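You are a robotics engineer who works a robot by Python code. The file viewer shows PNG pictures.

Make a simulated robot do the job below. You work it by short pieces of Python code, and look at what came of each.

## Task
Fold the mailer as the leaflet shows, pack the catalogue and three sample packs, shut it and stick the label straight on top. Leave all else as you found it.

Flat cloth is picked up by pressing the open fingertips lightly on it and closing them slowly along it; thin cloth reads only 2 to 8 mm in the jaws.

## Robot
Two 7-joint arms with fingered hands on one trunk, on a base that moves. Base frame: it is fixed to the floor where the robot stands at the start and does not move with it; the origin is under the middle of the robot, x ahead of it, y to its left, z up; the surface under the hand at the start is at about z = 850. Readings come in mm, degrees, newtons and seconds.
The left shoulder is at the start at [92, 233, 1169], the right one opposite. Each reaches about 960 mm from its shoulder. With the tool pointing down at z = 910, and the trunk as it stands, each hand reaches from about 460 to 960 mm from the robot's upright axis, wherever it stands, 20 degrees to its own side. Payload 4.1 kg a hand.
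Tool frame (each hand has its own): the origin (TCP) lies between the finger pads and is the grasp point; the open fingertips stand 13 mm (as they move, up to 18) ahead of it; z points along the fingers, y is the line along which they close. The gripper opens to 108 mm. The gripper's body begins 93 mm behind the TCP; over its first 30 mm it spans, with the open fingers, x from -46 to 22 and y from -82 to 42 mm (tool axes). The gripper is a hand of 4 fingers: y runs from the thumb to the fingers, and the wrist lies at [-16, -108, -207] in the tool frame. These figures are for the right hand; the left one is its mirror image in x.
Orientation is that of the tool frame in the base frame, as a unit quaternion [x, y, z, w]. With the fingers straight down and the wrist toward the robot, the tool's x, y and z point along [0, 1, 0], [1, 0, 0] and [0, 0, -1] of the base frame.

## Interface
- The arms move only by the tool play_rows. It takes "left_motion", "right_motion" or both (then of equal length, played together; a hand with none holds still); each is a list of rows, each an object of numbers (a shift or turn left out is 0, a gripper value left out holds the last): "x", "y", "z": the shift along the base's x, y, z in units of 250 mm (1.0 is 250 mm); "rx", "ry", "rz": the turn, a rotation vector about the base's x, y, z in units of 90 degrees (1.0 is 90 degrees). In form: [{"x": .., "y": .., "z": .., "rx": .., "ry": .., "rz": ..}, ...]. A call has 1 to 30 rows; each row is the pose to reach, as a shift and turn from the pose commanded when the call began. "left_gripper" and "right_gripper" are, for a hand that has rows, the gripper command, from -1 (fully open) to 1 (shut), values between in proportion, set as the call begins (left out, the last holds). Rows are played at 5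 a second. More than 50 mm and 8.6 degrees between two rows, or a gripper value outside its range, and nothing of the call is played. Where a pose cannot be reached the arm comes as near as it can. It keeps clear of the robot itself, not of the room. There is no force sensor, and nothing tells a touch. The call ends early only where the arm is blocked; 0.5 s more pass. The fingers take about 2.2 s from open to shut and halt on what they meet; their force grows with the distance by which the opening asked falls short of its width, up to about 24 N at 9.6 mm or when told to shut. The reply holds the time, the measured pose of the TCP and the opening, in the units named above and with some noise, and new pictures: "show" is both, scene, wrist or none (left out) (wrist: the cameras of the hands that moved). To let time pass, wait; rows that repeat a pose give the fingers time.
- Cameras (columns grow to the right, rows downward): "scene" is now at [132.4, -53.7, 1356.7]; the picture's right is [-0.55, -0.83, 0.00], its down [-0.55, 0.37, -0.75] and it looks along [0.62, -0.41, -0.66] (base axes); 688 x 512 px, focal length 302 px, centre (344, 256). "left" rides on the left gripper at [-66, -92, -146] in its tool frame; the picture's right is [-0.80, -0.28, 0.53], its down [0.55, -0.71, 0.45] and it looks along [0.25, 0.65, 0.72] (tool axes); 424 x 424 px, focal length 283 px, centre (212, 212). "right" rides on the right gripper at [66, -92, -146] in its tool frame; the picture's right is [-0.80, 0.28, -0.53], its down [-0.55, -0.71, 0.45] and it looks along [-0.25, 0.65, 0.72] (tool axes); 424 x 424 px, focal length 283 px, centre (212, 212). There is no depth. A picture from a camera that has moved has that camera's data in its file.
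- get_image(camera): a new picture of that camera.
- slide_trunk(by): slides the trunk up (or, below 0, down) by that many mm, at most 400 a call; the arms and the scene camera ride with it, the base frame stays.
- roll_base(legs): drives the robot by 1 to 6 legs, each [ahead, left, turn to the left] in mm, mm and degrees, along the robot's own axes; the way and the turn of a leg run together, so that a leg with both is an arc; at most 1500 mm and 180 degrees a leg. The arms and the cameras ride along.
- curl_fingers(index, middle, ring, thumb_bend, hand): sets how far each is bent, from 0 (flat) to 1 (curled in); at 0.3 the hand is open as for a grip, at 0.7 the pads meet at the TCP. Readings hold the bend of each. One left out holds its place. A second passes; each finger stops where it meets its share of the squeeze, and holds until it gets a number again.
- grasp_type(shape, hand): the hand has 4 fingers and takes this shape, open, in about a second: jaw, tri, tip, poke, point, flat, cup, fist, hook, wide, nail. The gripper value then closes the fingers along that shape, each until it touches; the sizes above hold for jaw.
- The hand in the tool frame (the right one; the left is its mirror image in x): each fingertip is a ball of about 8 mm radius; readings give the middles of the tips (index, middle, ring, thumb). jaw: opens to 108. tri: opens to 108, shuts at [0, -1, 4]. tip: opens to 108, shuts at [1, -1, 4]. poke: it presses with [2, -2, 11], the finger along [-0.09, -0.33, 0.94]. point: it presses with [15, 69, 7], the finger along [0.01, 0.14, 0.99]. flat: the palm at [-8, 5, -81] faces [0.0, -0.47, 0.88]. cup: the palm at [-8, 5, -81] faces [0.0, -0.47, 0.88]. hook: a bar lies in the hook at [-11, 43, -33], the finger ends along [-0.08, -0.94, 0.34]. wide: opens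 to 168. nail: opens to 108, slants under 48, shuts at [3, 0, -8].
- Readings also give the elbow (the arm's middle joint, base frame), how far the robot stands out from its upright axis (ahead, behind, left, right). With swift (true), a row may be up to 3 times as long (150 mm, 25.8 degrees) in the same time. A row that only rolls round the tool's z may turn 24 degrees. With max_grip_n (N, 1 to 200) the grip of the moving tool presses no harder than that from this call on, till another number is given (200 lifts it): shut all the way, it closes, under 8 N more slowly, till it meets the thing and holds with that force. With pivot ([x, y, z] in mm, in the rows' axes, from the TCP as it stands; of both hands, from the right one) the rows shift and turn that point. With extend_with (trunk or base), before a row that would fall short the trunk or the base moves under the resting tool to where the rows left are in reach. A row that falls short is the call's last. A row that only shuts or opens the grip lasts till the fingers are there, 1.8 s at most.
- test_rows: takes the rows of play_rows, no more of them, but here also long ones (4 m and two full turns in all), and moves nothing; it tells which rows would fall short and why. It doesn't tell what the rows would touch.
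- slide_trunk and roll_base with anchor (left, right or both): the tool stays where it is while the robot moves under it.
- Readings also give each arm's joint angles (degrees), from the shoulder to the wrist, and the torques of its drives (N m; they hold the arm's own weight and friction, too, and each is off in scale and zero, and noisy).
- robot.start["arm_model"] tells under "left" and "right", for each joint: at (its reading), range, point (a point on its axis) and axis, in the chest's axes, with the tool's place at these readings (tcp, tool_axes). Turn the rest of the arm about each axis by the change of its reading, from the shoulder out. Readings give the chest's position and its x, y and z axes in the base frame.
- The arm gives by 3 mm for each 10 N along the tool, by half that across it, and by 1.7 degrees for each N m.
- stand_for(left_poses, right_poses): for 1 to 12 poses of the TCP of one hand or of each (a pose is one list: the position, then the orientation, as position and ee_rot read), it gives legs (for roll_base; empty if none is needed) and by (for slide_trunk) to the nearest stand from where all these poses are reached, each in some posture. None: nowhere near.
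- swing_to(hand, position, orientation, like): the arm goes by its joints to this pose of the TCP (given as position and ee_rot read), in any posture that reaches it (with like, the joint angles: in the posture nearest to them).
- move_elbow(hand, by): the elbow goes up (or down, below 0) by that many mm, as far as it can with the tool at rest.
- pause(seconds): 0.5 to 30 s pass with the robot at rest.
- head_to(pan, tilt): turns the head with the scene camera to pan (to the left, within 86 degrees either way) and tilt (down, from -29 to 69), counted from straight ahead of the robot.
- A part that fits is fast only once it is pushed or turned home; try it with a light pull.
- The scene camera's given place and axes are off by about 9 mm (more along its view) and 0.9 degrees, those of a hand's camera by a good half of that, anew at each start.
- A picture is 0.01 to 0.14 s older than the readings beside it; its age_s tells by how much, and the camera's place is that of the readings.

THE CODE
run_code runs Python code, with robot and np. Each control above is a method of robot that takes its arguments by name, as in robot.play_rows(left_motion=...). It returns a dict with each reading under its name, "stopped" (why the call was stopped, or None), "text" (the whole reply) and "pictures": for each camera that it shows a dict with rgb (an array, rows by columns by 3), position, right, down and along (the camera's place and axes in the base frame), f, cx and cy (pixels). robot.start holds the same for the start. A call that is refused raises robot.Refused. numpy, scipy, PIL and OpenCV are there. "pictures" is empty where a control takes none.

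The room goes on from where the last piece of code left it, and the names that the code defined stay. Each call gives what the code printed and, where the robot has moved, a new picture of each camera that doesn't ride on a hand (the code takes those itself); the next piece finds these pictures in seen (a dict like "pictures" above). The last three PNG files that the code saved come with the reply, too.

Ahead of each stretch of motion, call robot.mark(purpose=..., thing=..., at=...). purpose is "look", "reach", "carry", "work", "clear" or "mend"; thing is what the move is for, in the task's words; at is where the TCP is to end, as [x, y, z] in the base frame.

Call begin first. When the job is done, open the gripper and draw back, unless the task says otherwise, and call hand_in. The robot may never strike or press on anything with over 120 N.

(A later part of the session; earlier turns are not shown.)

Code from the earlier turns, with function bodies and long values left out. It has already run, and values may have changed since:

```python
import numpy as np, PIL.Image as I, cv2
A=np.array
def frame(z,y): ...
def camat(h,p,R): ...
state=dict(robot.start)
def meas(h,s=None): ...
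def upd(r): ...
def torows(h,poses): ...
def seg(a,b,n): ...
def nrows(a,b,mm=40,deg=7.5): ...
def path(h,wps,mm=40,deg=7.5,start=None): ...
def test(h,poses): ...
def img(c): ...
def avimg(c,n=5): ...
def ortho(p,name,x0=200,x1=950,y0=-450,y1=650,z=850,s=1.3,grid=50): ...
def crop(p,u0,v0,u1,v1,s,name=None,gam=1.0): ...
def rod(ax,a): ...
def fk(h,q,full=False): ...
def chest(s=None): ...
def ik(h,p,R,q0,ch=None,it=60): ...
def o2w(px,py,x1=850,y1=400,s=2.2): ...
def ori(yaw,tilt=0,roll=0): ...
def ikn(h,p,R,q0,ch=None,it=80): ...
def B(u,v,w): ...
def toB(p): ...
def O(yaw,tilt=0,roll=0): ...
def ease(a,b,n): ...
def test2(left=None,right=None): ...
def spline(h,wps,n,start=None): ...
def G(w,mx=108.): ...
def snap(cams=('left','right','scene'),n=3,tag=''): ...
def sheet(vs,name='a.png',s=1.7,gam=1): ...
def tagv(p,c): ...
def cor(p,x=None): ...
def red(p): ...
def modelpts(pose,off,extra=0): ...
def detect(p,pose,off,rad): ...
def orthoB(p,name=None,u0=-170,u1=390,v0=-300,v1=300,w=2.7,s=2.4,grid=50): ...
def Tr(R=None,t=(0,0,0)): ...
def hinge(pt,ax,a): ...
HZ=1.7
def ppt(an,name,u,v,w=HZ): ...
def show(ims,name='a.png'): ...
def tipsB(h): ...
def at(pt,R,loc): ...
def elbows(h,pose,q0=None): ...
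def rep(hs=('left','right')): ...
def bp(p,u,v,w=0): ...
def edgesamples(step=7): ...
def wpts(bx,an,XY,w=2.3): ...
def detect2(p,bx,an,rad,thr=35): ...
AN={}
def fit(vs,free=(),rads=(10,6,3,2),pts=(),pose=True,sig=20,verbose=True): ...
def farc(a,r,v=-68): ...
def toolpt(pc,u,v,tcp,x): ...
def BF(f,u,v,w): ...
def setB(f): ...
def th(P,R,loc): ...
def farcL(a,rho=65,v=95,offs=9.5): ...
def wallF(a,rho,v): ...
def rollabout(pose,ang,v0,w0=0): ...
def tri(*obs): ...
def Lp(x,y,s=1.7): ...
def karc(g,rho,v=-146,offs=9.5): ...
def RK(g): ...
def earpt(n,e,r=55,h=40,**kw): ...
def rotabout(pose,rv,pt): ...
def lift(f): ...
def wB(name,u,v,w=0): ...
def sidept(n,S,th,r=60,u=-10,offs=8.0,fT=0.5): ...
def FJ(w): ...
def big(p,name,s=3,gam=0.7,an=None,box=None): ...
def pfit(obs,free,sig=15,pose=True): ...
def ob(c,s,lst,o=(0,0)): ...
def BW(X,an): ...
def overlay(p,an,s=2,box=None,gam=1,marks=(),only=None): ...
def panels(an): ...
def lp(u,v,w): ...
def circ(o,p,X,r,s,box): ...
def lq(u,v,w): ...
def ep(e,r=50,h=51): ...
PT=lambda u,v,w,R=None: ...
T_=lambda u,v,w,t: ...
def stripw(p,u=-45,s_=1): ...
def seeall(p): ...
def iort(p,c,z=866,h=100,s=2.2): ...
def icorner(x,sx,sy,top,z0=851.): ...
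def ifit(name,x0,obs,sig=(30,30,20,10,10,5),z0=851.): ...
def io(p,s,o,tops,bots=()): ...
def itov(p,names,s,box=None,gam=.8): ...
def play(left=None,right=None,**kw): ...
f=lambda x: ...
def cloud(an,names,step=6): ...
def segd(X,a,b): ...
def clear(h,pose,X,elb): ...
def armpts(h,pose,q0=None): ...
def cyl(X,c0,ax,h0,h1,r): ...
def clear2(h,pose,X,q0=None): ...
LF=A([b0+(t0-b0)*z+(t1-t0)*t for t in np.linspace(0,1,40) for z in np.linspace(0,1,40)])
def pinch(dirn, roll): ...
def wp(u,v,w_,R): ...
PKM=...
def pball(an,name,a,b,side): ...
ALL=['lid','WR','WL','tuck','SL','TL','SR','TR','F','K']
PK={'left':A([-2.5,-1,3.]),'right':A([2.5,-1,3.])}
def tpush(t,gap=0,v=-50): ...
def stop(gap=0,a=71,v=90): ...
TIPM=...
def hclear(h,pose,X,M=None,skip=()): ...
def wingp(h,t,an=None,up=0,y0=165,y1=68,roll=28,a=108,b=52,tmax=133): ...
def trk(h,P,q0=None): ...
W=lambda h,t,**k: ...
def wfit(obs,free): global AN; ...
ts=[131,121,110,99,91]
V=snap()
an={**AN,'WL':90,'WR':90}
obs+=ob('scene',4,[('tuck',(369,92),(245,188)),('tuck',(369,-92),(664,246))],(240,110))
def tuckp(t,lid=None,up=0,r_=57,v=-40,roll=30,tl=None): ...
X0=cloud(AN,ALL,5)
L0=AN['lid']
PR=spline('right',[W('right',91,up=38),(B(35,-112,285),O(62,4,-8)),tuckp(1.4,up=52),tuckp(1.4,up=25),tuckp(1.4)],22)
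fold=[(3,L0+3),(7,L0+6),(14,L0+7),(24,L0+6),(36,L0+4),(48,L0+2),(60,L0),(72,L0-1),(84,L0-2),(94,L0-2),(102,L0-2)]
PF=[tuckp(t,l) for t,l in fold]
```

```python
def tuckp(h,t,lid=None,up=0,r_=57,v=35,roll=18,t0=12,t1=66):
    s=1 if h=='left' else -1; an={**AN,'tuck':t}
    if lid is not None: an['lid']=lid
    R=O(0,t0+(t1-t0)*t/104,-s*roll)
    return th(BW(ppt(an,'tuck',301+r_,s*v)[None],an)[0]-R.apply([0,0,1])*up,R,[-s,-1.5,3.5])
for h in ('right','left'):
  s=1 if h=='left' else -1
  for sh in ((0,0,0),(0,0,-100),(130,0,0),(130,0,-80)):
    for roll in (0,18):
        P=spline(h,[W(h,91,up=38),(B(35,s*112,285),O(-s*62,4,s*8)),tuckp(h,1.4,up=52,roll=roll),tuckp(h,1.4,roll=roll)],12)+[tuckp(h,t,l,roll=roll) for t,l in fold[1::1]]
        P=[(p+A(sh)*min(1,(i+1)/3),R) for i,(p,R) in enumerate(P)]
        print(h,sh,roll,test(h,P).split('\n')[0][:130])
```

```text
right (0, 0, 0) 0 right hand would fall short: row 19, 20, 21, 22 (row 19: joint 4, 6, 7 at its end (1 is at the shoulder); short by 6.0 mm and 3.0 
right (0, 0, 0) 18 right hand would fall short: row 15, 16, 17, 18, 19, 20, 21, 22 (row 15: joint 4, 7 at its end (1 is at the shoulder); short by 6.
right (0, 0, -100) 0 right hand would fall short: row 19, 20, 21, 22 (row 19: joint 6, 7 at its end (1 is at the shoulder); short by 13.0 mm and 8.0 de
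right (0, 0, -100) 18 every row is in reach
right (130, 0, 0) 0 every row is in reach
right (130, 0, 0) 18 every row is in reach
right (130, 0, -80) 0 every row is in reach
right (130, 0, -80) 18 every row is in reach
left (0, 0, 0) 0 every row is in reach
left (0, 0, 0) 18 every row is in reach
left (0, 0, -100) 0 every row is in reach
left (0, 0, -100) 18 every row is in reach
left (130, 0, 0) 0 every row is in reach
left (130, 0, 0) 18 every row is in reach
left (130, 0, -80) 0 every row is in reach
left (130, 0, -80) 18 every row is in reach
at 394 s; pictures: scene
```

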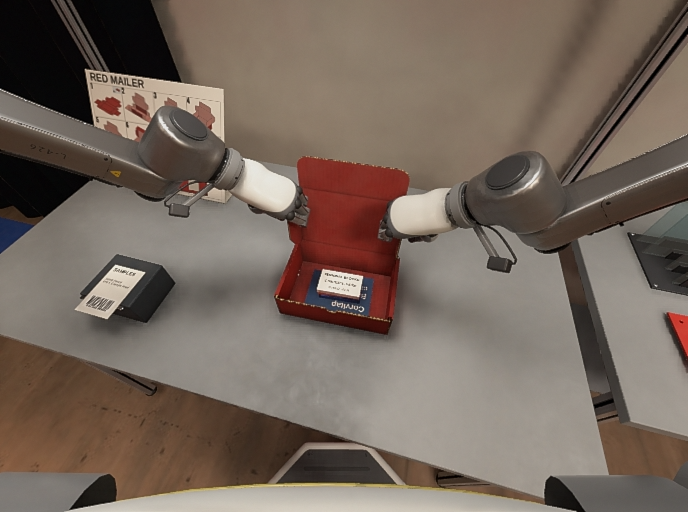

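```python
def pushp(lid,t=100,r_=45,v=-28,gap=0,K=None,R=None):
    an={**AN,'tuck':t,'lid':lid}
    if K is not None: an['K']=K
    f=np.clip(lid/75,0,1); R=R or O(88-26*f,38+12*f,-4-12*f)
    return th(BW(ppt(an,'tuck',301+r_,v,HZ-9-gap)[None],an)[0],R,PK['right']),an
q0=None
for lid in (-2,15,30,45,60,68,74):
    p,an=pushp(lid,r_=45-5*max(lid,0)/74); Xt=cloud(an,ALL,5); d,q0,er=clear2('right',p,Xt,q0)
    print(lid,toB(p[0]).round(),'tip',toB(BW(ppt(an,'tuck',371,0)[None],an)[0]).round(),hclear('right',p,Xt),min(d['hous'],d['fore']),q0.round(),round(er))
PR=spline('right',[W('right',91,up=38),(B(25,-140,250),O(92,22,-14))],7)
print(test('right',PR+[pushp(-2,gap=25)[0]]+[pushp(l)[0] for l in (-2,15,30,45,60,74)])[:200])
PL=spline('left',[W('left',91,up=38),(B(35,112,290),O(-62,4,8)),tuckp('left',1.4,up=52),tuckp('left',1.4,up=25),tuckp('left',1.4)],20)
print([hclear('left',p,X0,TIPM,('idip','tip_'))[1] for p in PL],[round(min(np.linalg.norm(X0-(p+R.apply([0,y,4])),axis=1).min() for y in (22,-23))) for p,R in PL])
print(trk('left',PL+[tuckp('left',t,l) for t,l in fold])[::3])
def hpts(h,pose,M): s=1 if h=='right' else -1; return [(pose[0]+pose[1].apply(A(c_)*[s,1,1]),r_) for c_,r_ in M.values()]
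def hh(pl,Ml,pr,Mr): return round(min(np.linalg.norm(a-b)-r1-r2 for a,r1 in hpts('left',pl,Ml) for b,r2 in hpts('right',pr,Mr)))
print('hand-hand',hh(tuckp('left',102,L0-2),TIPM,pushp(-2)[0],PKM))
for (t,l) in fold[::2]:
    p=tuckp('left',t,l); Xt=cloud({**AN,'tuck':t,'lid':l},ALL,5); print(t,hclear('left',p,Xt,TIPM,('idip','tip_')),min(clear2('left',p,Xt)[0].values()),end='; ')
```

```text
-2 [ 52. -29. 234.] tip [ 25.  -0. 220.] ('tk', 7) 121 [ 58.  67. -77. 119.  -5.   7.  73.] 0
15 [  9. -30. 219.] tip [-14.  -0. 198.] ('tk', 6) 121 [ 45.  65. -69. 129. -10.  -8.  69.] 0
30 [-24. -30. 195.] tip [-42.  -0. 169.] ('tk', 7) 126 [ 32.  60. -65. 135. -19. -20.  67.] 0
45 [-49. -30. 165.] tip [-61.   0. 134.] ('tk', 9) 122 [ 20.  53. -63. 136. -31. -27.  64.] 0
60 [-67. -30. 129.] tip [-71.  -0.  96.] ('rpip', 9) 124 [  8.  45. -60. 133. -44. -28.  63.] 0
68 [-72. -31. 108.] tip [-72.   0.  74.] ('rpip', 8) 128 [  1.  40. -57. 129. -52. -26.  64.] 0
74 [-74. -31.  92.] tip [-71.  -0.  58.] ('tk', 7) 130 [ -4.  35. -54. 126. -59. -23.  65.] 0
every row is in reach
right fingertips at the last pose, as now bent (base frame): [[426.0, 4.0, 953.0], [385.0, -39.0, 969.0], [389.0, -58.0, 975.0], [408.0, -20.0, 919.0]]
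[34, 55, 67, 70, 69, 66, 61, 58, 56, 64, 78, 90, 99, 103, 100, 91, 75, 53, 30, 12] [22, 31, 45, 57, 65, 70, 63, 52, 42, 38, 45, 58, 69, 75, 75, 67, 53, 34, 21, 20]
[[-128, 118, -9, 12, 53, 0], [-135, 123, -5, 11, 64, 0], [-141, 122, 5, 9, 78, 0], [-142, 122, 16, 4, 92, 0], [-139, 126, 26, -8, 106, 0], [-130, 130, 29, -26, 121, 0], [-124, 129, 22, -38, 134, 0], [-122, 134, 14, -46, 138, 0], [-122, 139, -9, -65, 142, 0], [-126, 134, -34, -85, 143, 0], [-128, 123, -51, -97, 142, 0]]
hand-hand 57
3 ('rpip', 12) 41; 14 ('rpip', 11) 41; 36 ('rpip', 11) 42; 60 ('rpip', 11) 42; 84 ('rpip', 12) 44; 102 ('rpip', 14) 45;
at 394 s; pictures: scene
```

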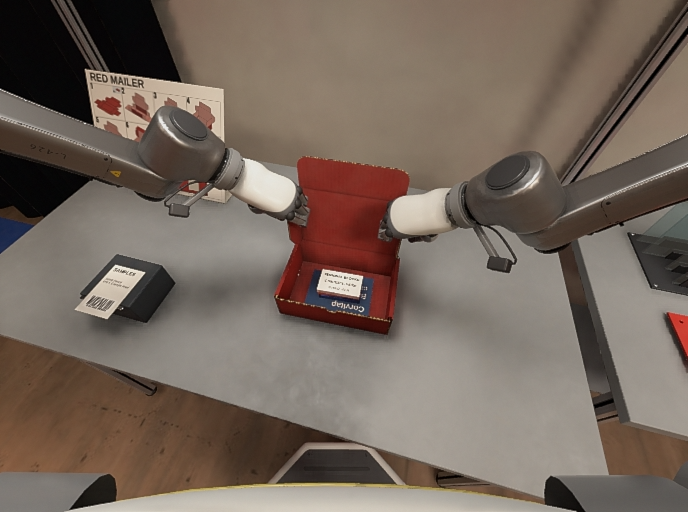

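```python
PR=spline('right',[W('right',91,up=38),(B(30,-150,255),O(92,24,-12))],9)
robot.mark(purpose='reach',thing='tuck flap of the mailer',at=PL[-1][0].tolist())
play(left=PL,right=PR); rep(['left'])
V=snap()
show([overlay(V['left'],AN,2,gam=.7,only=['base','lid','K','F','tuck','WR','WL']),overlay(V['right'],AN,2,gam=.7,only=['base','lid','K','F','tuck','WR','WL'])],'a.png')
```

```text
left at [ 593.3   30.1 1138.3] err [-0.4 -0.2  1.2] 0.0 w 28.2 q [115.9, 55.7, -123.9, 128.7, 19.1, -39.3, 136.4] elb [361.6, 409.2, 1476.5]
right at [ 499.5 -143.3 1105. ] err [ 1.1  0.1 -1. ] 0.3 w 28.0 q [82.6, 88.8, -104.8, 130.9, 0.4, 10.2, 64.4] elb [252.4, -579.3, 1362.1]
left tcpB [ 95.1  36.7 287.3] err [-0.4 -0.3  1.2] rot [-0.  0. -0.] w 28.2 tipsB [[117.7, 35.6, 288.0], [81.4, 60.9, 331.0], [77.1, 81.4, 332.7], [73.1, 36.1, 279.2]] 
    loc [[0.2, 22.2, 4.4], [8.9, -3.7, -50.9], [27.5, -7.5, -59.7], [0.3, -23.2, 3.1]] tq [29.51, 2.91, 6.59, 1.79, -0.8, -0.39, -0.31] elb [361.6, 409.2, 1476.5]
at 399 s; pictures: scene, a.png
```

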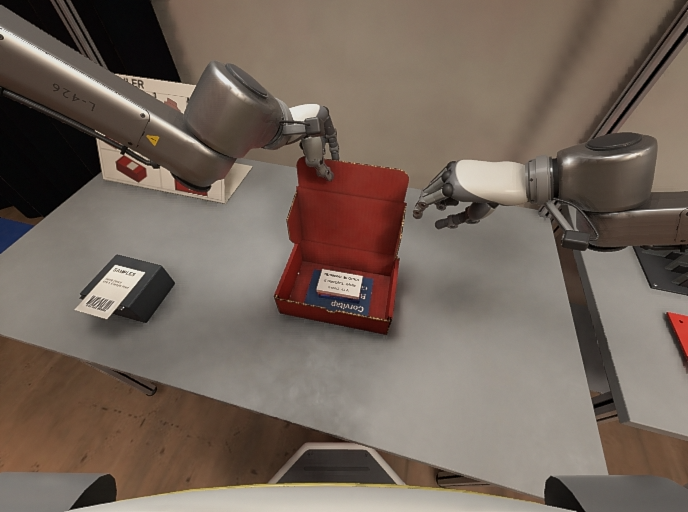

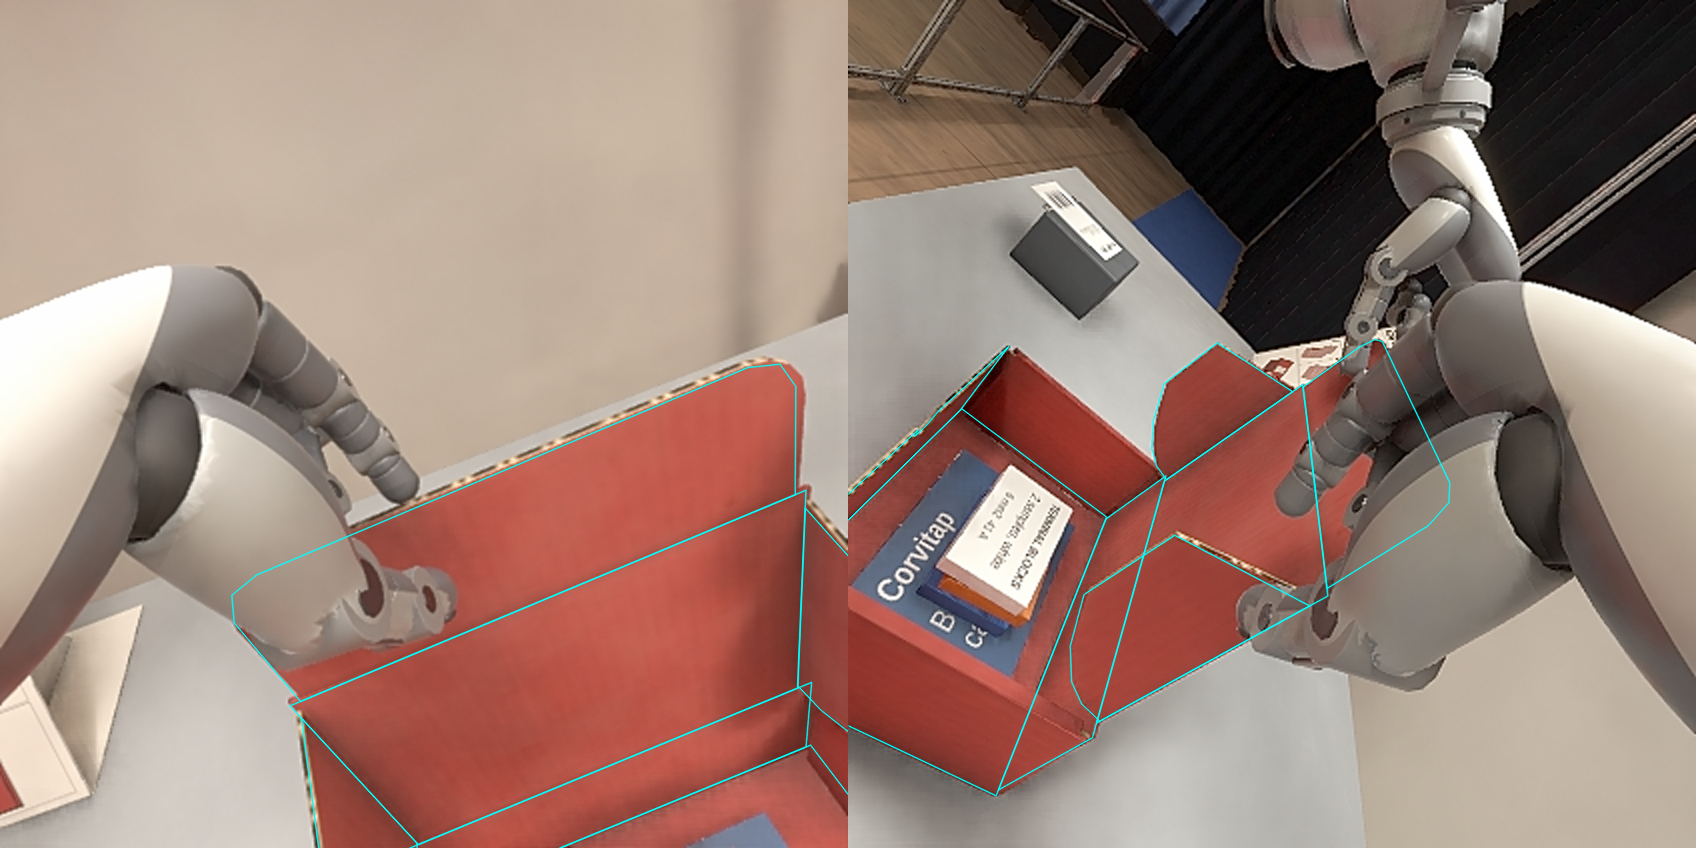

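```python
robot.mark(purpose='work',thing='tuck flap of the mailer',at=tuckp('left',102,L0-2)[0].tolist())
p,R=tuckp('left',1.4)
play(left=[(p+[0,0,-1.5],R)]*4,lg=1,max_grip_n=20,quiet=True); print(state['left_gripper_width'],state['left_fingertips'])
PF=[(p+[0,0,-1.5],R) for p,R in [tuckp('left',t,l) for t,l in fold]]
play(left=PF[:7],quiet=True); rep(['left'])
V=snap(); an={**AN,'tuck':60}
show([overlay(V['left'],an,2,gam=.7,only=['base','lid','K','F','tuck','WR','WL']),overlay(V['right'],an,2,gam=.7,only=['base','lid','K','F','tuck','WR','WL'])],'a.png')
big(V['scene'],'b.png',s=4,gam=.7,an=an,box=(240,110,460,350))
```

```text
1.5 [[-2.6, 5.9, 4.2], [8.9, -3.7, -50.9], [27.5, -7.5, -59.7], [-0.4, -10.8, 3.4]]
left tcpB [ 43.2  37.  265.6] err [-0.5 -0.   6. ] rot [-0.2 -0.5  0.1] w 0.3 tipsB [[51.0, 33.7, 266.5], [1.5, 65.6, 306.4], [-0.4, 85.4, 305.5], [39.5, 36.3, 259.7]] 
    loc [[-1.7, 6.2, 5.5], [9.0, -2.0, -64.3], [27.6, -3.9, -71.1], [-0.1, -6.8, 1.8]] tq [19.97, 1.69, 0.71, 4.75, 0.91, 0.96, -0.5] elb [390.8, 440.8, 1347.2]
at 403 s; pictures: scene, a.png, b.png
```

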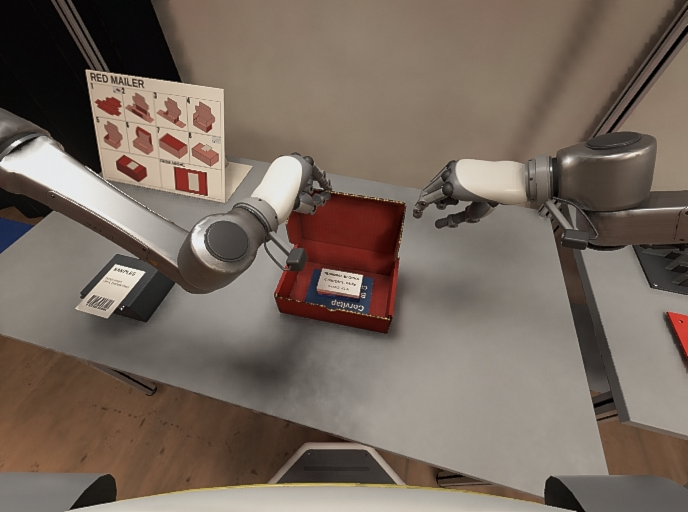

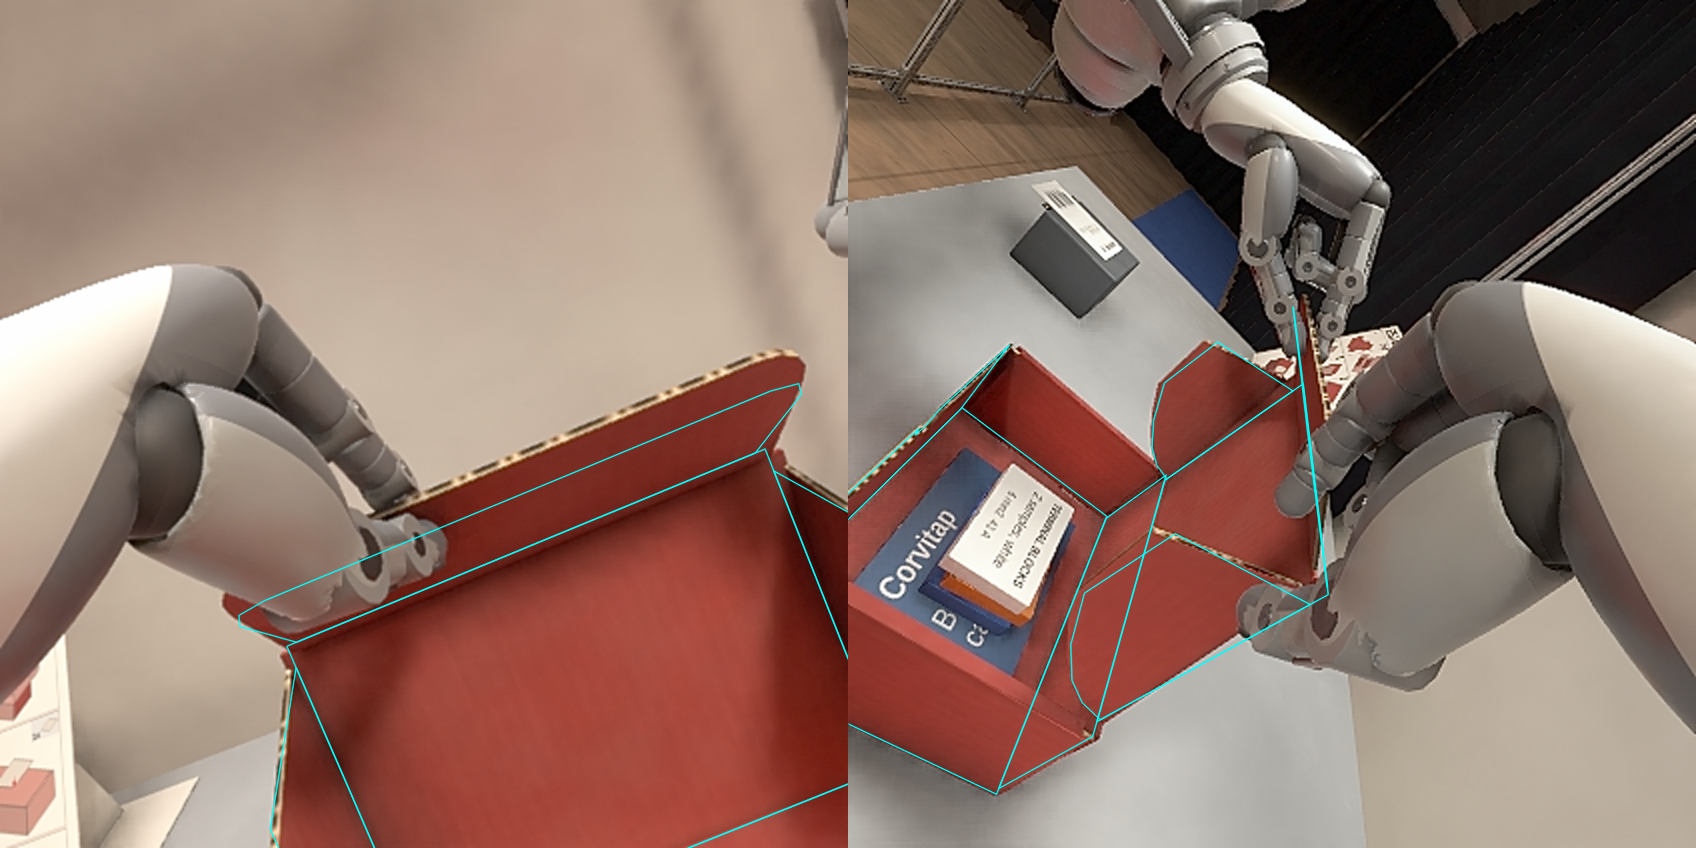

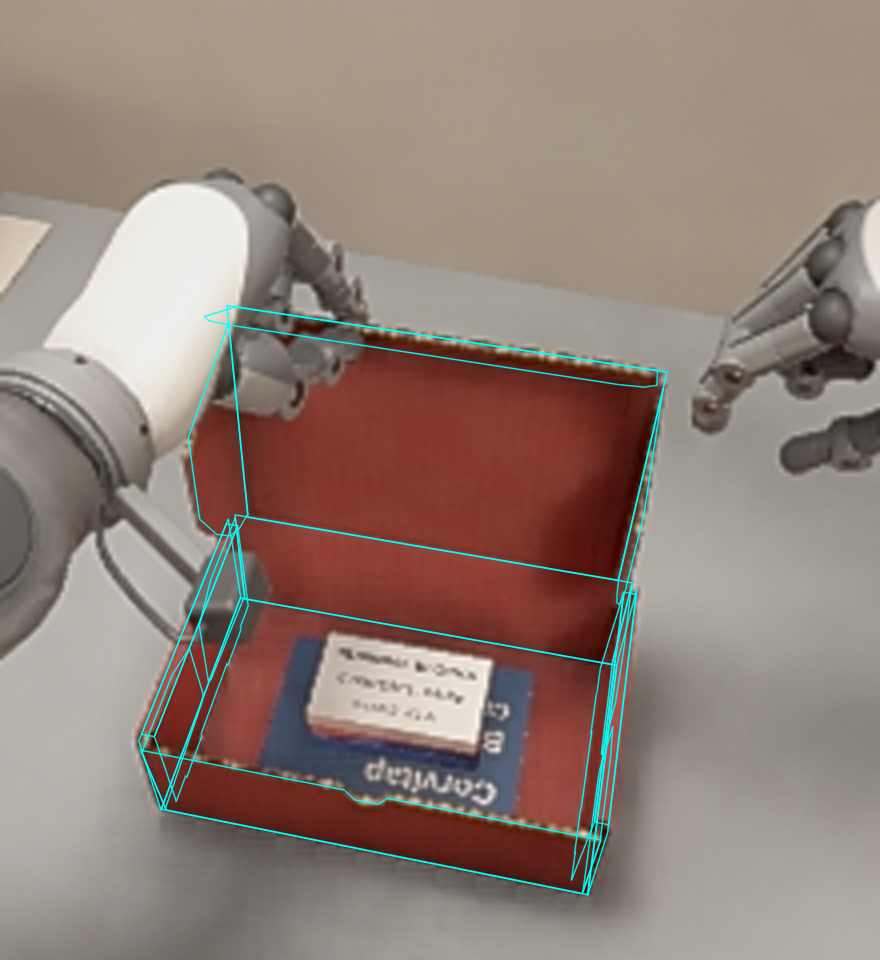

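```python
ANs=dict(AN); AN['tuck']=50
obs=ob('left',2,[('tuck',(369,-92),(787,351)),('lid',(301,-109.5),(779,453)),('lid',(301,109.5),(283,657)),('tuck',(369,92),(228,597))])
obs+=ob('right',2,[('WL',(271,177),(357,342)),('WL',(216,177),(309,382)),('WR',(271,-177),(305,530)),('base',(77,-120.5),(150,795)),('F',(-152.8,117.5),(161,346)),('K',(152.5,-117.5),(250,738))])
obs+=ob('scene',4,[('base',(-77,120.5),(163,811)),('base',(-77,-120.5),(589,895)),('F',(-152.8,117.5),(143,747)),('F',(-152.8,-117.5),(602,838))],(240,110))
pfit(obs,['F','K','lid','tuck','ry','dz'],sig=6)
print(toB(BW(A([ppt(AN,'lid',152.5,0),ppt(AN,'lid',301,0),ppt(AN,'tuck',371,0)]),AN)).round(1))
```

```text
box [493.5, 9.4, -9.2] {'F': 86.6, 'K': 84.6, 'lid': 5.9, 'tuck': 47.2, 'ry': -0.2, 'dz': 0.3} res [5.9, 0.9, 1.7, 4.0, 1.7, 1.0, 0.2, 0.6, 0.3, 0.2, 0.5, 0.1, 0.7, 0.1]
[[ 83.2  -0.   78.1]
 [ 81.3   0.  226.6]
 [ 29.4  -0.  273.5]]
at 403 s; pictures: none, as the robot has not moved
```

```python
AN.update(ry=0,dz=0)
fold2=[(66,6),(76,7),(86,8),(95,9),(102,9)]
PF=[(p+[0,0,-1.0],R) for p,R in [tuckp('left',t,l) for t,l in fold2]]
print(test('left',PF)[:120])
play(left=PF,quiet=True); rep(['left'])
upd(robot.grasp_type(shape='poke',hand='right'))
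V=snap(); an={**AN,'tuck':97,'lid':10}
show([overlay(V['left'],an,2,gam=.7,only=['base','lid','K','F','tuck','WR','WL']),overlay(V['right'],an,2,gam=.7,only=['base','lid','K','F','tuck','WR','WL'])],'a.png')
big(V['scene'],'b.png',s=4,gam=.7,an=an,box=(240,110,460,350))
```

```text
every row is in reach
left fingertips at the last pose, as now bent (base frame): [[523.0, 38.0, 1067.0], [469.0, 79.0, 
left tcpB [ 16.1  37.1 219.1] err [-1.  0.  7.] rot [-0.6 -1.7  0.2] w 0.3 tipsB [[22.7, 34.3, 223.9], [-38.4, 65.5, 240.1], [-39.9, 85.3, 238.4], [14.5, 34.9, 210.7]] 
    loc [[-1.4, 7.0, 4.8], [9.0, -2.0, -64.3], [27.6, -3.9, -71.1], [-1.4, -8.4, 2.4]] tq [16.87, 3.19, -1.48, 5.1, 2.22, 1.86, -0.57] elb [395.0, 437.3, 1208.8]
at 406 s; pictures: scene, a.png, b.png
```

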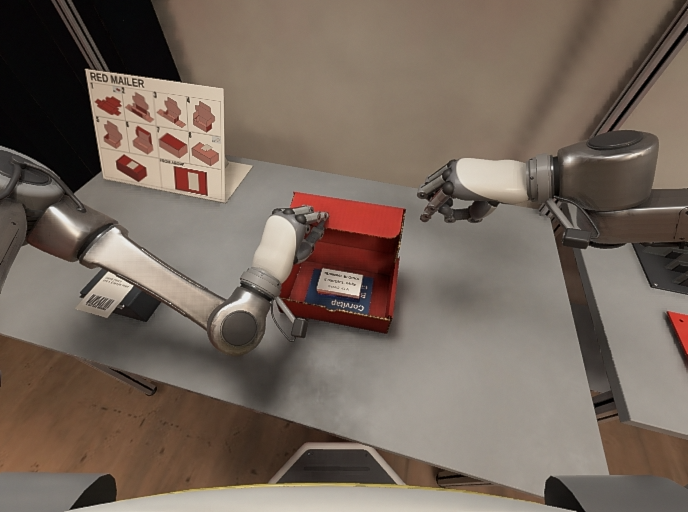

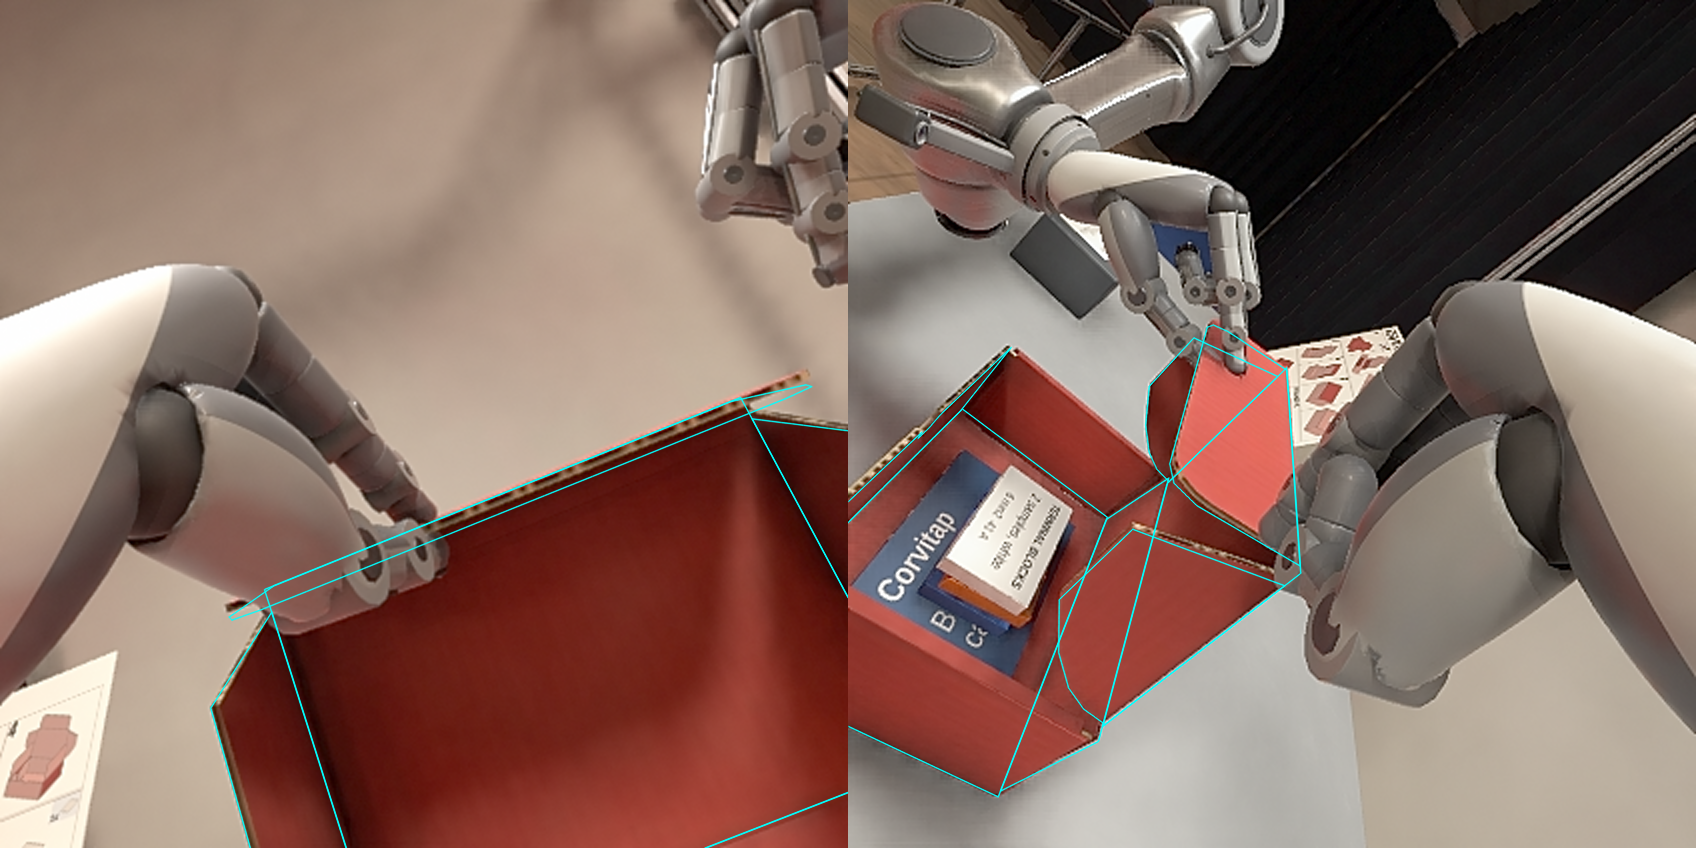

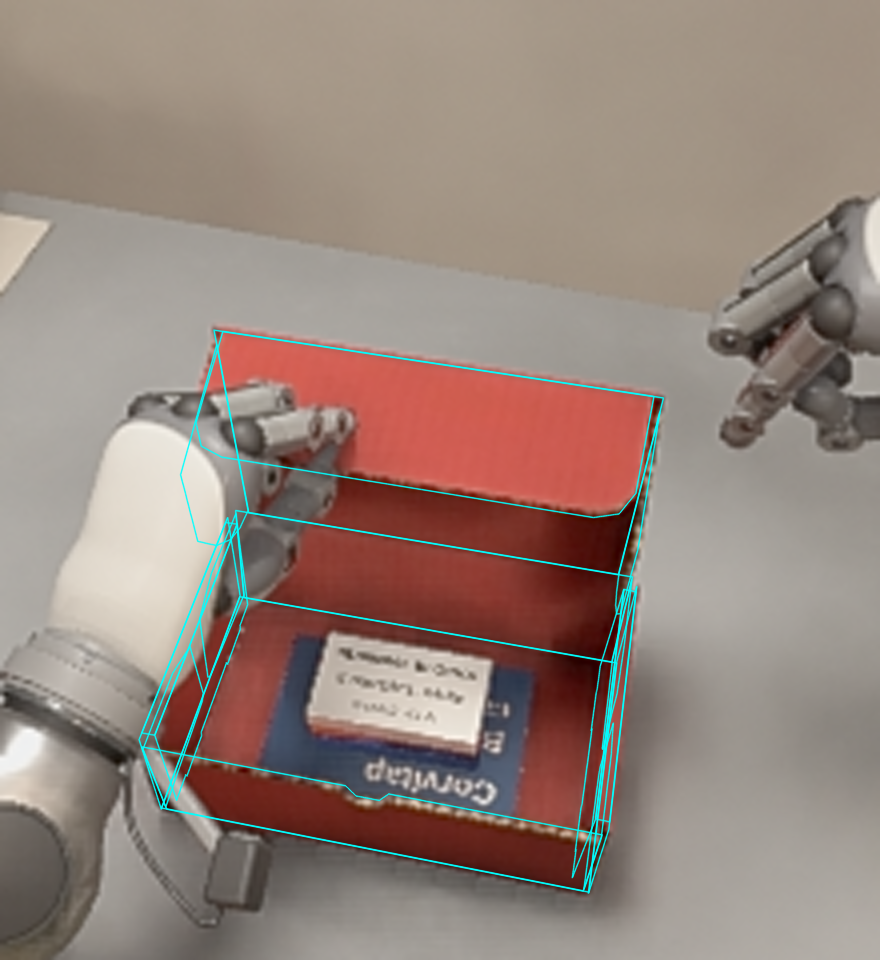

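```python
AN.update(tuck=65,lid=4,K=85.5)
back=[(92,8),(80,7),(70,5.5),(64,4.5)]
PB=[tuckp('left',t,l) for t,l in back]
Rb_=O(-90,0,-15)
def brace(gap=0,v=6,w_=45): return th(B(76.3+w_*np.tan(np.radians(4.5))+9+gap,v,w_),Rb_,[3,0,3])
PLo=spline('left',[tuckp('left',64,4.5,up=30),(B(-5,110,290),O(-28,28,-12)),(B(45,215,235),O(-68,6,-10)),(B(110,235,150),O(-88,0,-14))],17,start=PB[-1])
X1=cloud(AN,ALL,5)
OPM={**TIPM,'idip':((3,63,-16),10),'ipip':((5,62,-42),11),'ip1':((7,45,-62),11),'tip_':((-7,-60,-20),11),'tb':((-7,-58,-45),14),'it':((1,61,4),8),'tt':((-7,-61,2),8)}
print([hclear('left',p,X1,TIPM)[1] for p in PLo],[hclear('left',p,X1,OPM)[1] for p in PLo])
q0=None; o_=[]
for p in PLo: d,q0,er=clear2('left',p,np.vstack([X1,LF]),q0); o_.append(min(d.values()))
print(o_); print(trk('left',PB+PLo)[::3])
print(test('left',PB+PLo+[brace(25,120,80),brace(0)])[:200])
```

```text
[21, 37, 50, 56, 56, 53, 52, 55, 62, 70, 76, 84, 84, 81, 80, 84, 88] [33, 51, 62, 66, 64, 58, 52, 46, 42, 39, 39, 42, 44, 45, 49, 54, 59]
[63, 81, 93, 100, 102, 102, 103, 106, 110, 112, 111, 108, 103, 94, 86, 84, 85]
[[-120, 130, -51, -90, 134, 0], [-116, 138, -30, -80, 134, 0], [-144, 141, -37, -68, 156, 10], [-138, 131, -50, -25, 163, 0], [-78, 113, -48, 27, 143, 0], [-77, 92, -42, 55, 123, 0], [-82, 67, -42, 74, 106, 0]]
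every row is in reach
left fingertips at the last pose, as now bent (base frame): [[576.0, -5.0, 895.0], [606.0, -1.0, 959.0], [625.0, -2.0, 961.0], [581.0, 10.0, 898.0]]
at 406 s; pictures: scene
```

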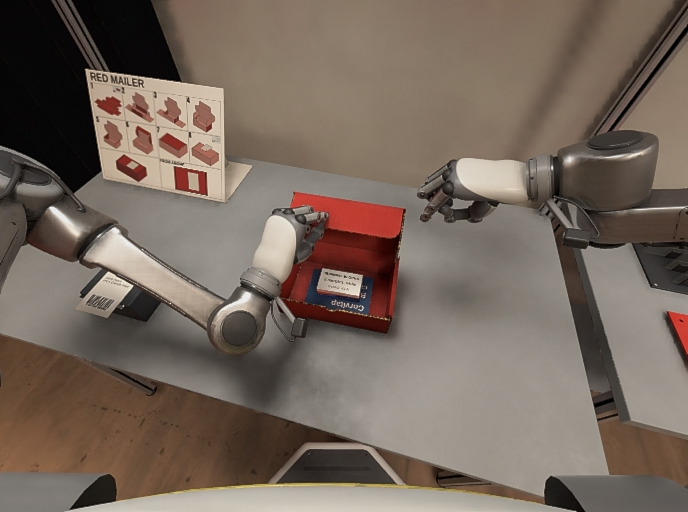

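```python
PLo=spline('left',[tuckp('left',64,4.5,up=30),(B(12,85,305),O(-12,18,-14)),(B(28,165,275),O(-48,3,-8)),(B(70,228,210),O(-78,0,-10)),(B(112,235,150),O(-88,0,-14))],19,start=PB[-1])
print([hclear('left',p,X1,TIPM)[1] for p in PLo],[hclear('left',p,X1,OPM)[1] for p in PLo]); print(trk('left',PB+PLo)[::3])
t_=test('left',PB+PLo); print(t_[:120])
if t_.startswith('every'):
    play(left=PB,quiet=True); rep(['left'])
    robot.mark(purpose='clear',thing='tuck flap of the mailer',at=PLo[-1][0].tolist())
    play(left=[PB[-1]]*2+PLo[:2],lg=G(40),quiet=True)
    play(left=PLo[2:],lg=-1)
    V=snap()
    show([overlay(V['left'],AN,2,gam=.7,only=['base','lid','K','F','tuck','WR','WL']),overlay(V['right'],AN,2,gam=.7,only=['base','lid','K','F','tuck','WR','WL'])],'a.png')
    big(V['scene'],'b.png',s=4,gam=.7,an=AN,box=(240,110,460,350))
```

```text
[22, 38, 50, 56, 57, 55, 53, 54, 53, 52, 54, 61, 72, 79, 83, 80, 81, 85, 89] [33, 52, 61, 64, 64, 62, 62, 64, 56, 45, 35, 30, 34, 40, 45, 47, 52, 56, 60]
[[-120, 130, -51, -90, 134, 0], [-116, 138, -30, -80, 134, 0], [-144, 141, -31, -66, 158, 17], [-144, 138, -13, -33, 150, 0], [-138, 121, -19, 2, 139, 0], [-128, 105, -20, 31, 121, 0], [-122, 86, -16, 53, 98, 0], [-122, 63, -13, 70, 85, 0]]
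left hand would fall short: row 6, 7, 8 (row 6: joint 4 at its end (1 is at the shoulder); short by 5.0 mm and 1.0 degre
at 406 s; pictures: scene
```

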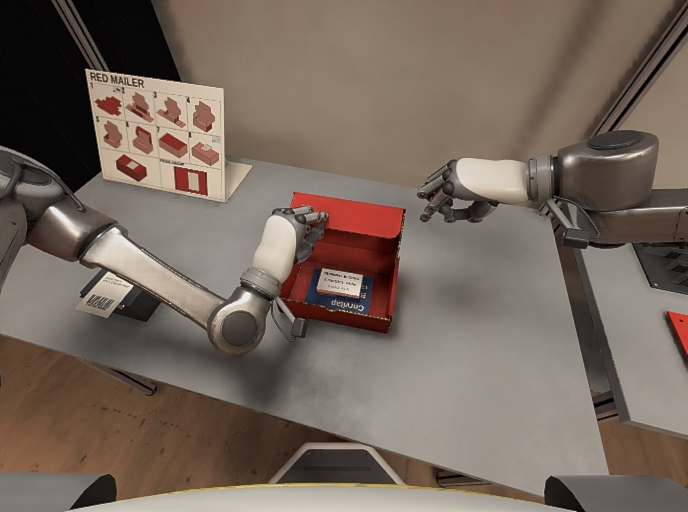

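```python
PLo=spline('left',[tuckp('left',64,4.5,up=22,t1=58),(B(40,55,312),O(-12,22,-10)),(B(72,150,302),O(-46,4,-5)),(B(100,222,228),O(-78,0,-10)),(B(114,235,150),O(-88,0,-14))],19,start=PB[-1])
print([hclear('left',p,X1,TIPM)[1] for p in PLo],[hclear('left',p,X1,OPM)[1] for p in PLo],[round(min(np.linalg.norm(X1-(p+R.apply([0,y,4])),axis=1).min() for y in (28,-29))) for p,R in PLo]); print(trk('left',PB+PLo)[::3])
t_=test('left',PB+PLo); print(t_[:120])
```

```text
[19, 30, 37, 41, 47, 53, 58, 62, 68, 78, 82, 85, 87, 88, 88, 84, 83, 87, 90] [30, 45, 46, 41, 37, 35, 39, 49, 67, 79, 69, 61, 55, 50, 49, 52, 56, 59, 61] [24, 28, 32, 35, 41, 47, 51, 55, 63, 75, 75, 76, 77, 80, 84, 91, 96, 99, 102]
[[-120, 130, -51, -90, 134, 0], [-116, 138, -30, -80, 134, 0], [-144, 141, -21, -63, 158, 5], [-143, 130, -12, -27, 151, 0], [-134, 112, -20, 9, 139, 0], [-124, 94, -18, 38, 117, 0], [-120, 75, -15, 60, 97, 0], [-121, 59, -13, 72, 85, 0]]
every row is in reach
left fingertips at the last pose, as now bent (base frame): [[640.0, 216.0, 996.0], [669.0, 222.0,
at 406 s; pictures: scene
```

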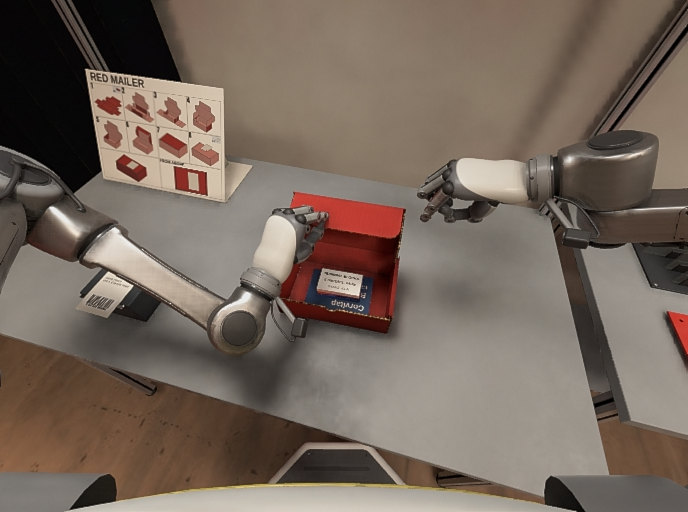

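```python
play(left=PB,quiet=True); rep(['left'])
robot.mark(purpose='clear',thing='tuck flap of the mailer',at=PLo[-1][0].tolist())
play(left=[PB[-1]]*2+PLo,lg=-1)
V=snap()
show([overlay(V['left'],AN,2,gam=.7,only=['base','lid','K','F','tuck','WR','WL']),overlay(V['right'],AN,2,gam=.7,only=['base','lid','K','F','tuck','WR','WL'])],'a.png')
big(V['scene'],'b.png',s=4,gam=.7,an=AN,box=(240,110,460,350))
```

```text
left tcpB [ 31.9  37.1 252. ] err [ 2.   0.1 -2.3] rot [-0.1  0.   0.2] w 0.3 tipsB [[38.0, 34.4, 252.3], [-11.0, 65.5, 291.6], [-12.9, 85.2, 290.8], [28.3, 35.9, 246.6]] 
    loc [[-1.3, 4.5, 4.7], [9.0, -2.0, -64.3], [27.6, -3.9, -71.1], [-0.7, -6.4, 1.5]] tq [26.2, 3.59, 5.01, 6.27, -0.94, 0.12, -0.28] elb [388.4, 456.8, 1292.1]
left at [ 645.4  223.  1000.7] err [ 1.6 -0.1 -0.3] 0.2 w 103.7 q [91.2, 46.6, -124.0, 56.6, -10.9, 74.0, 81.3] elb [418.7, 402.4, 1322.2]
at 414 s; pictures: scene, a.png, b.png
```

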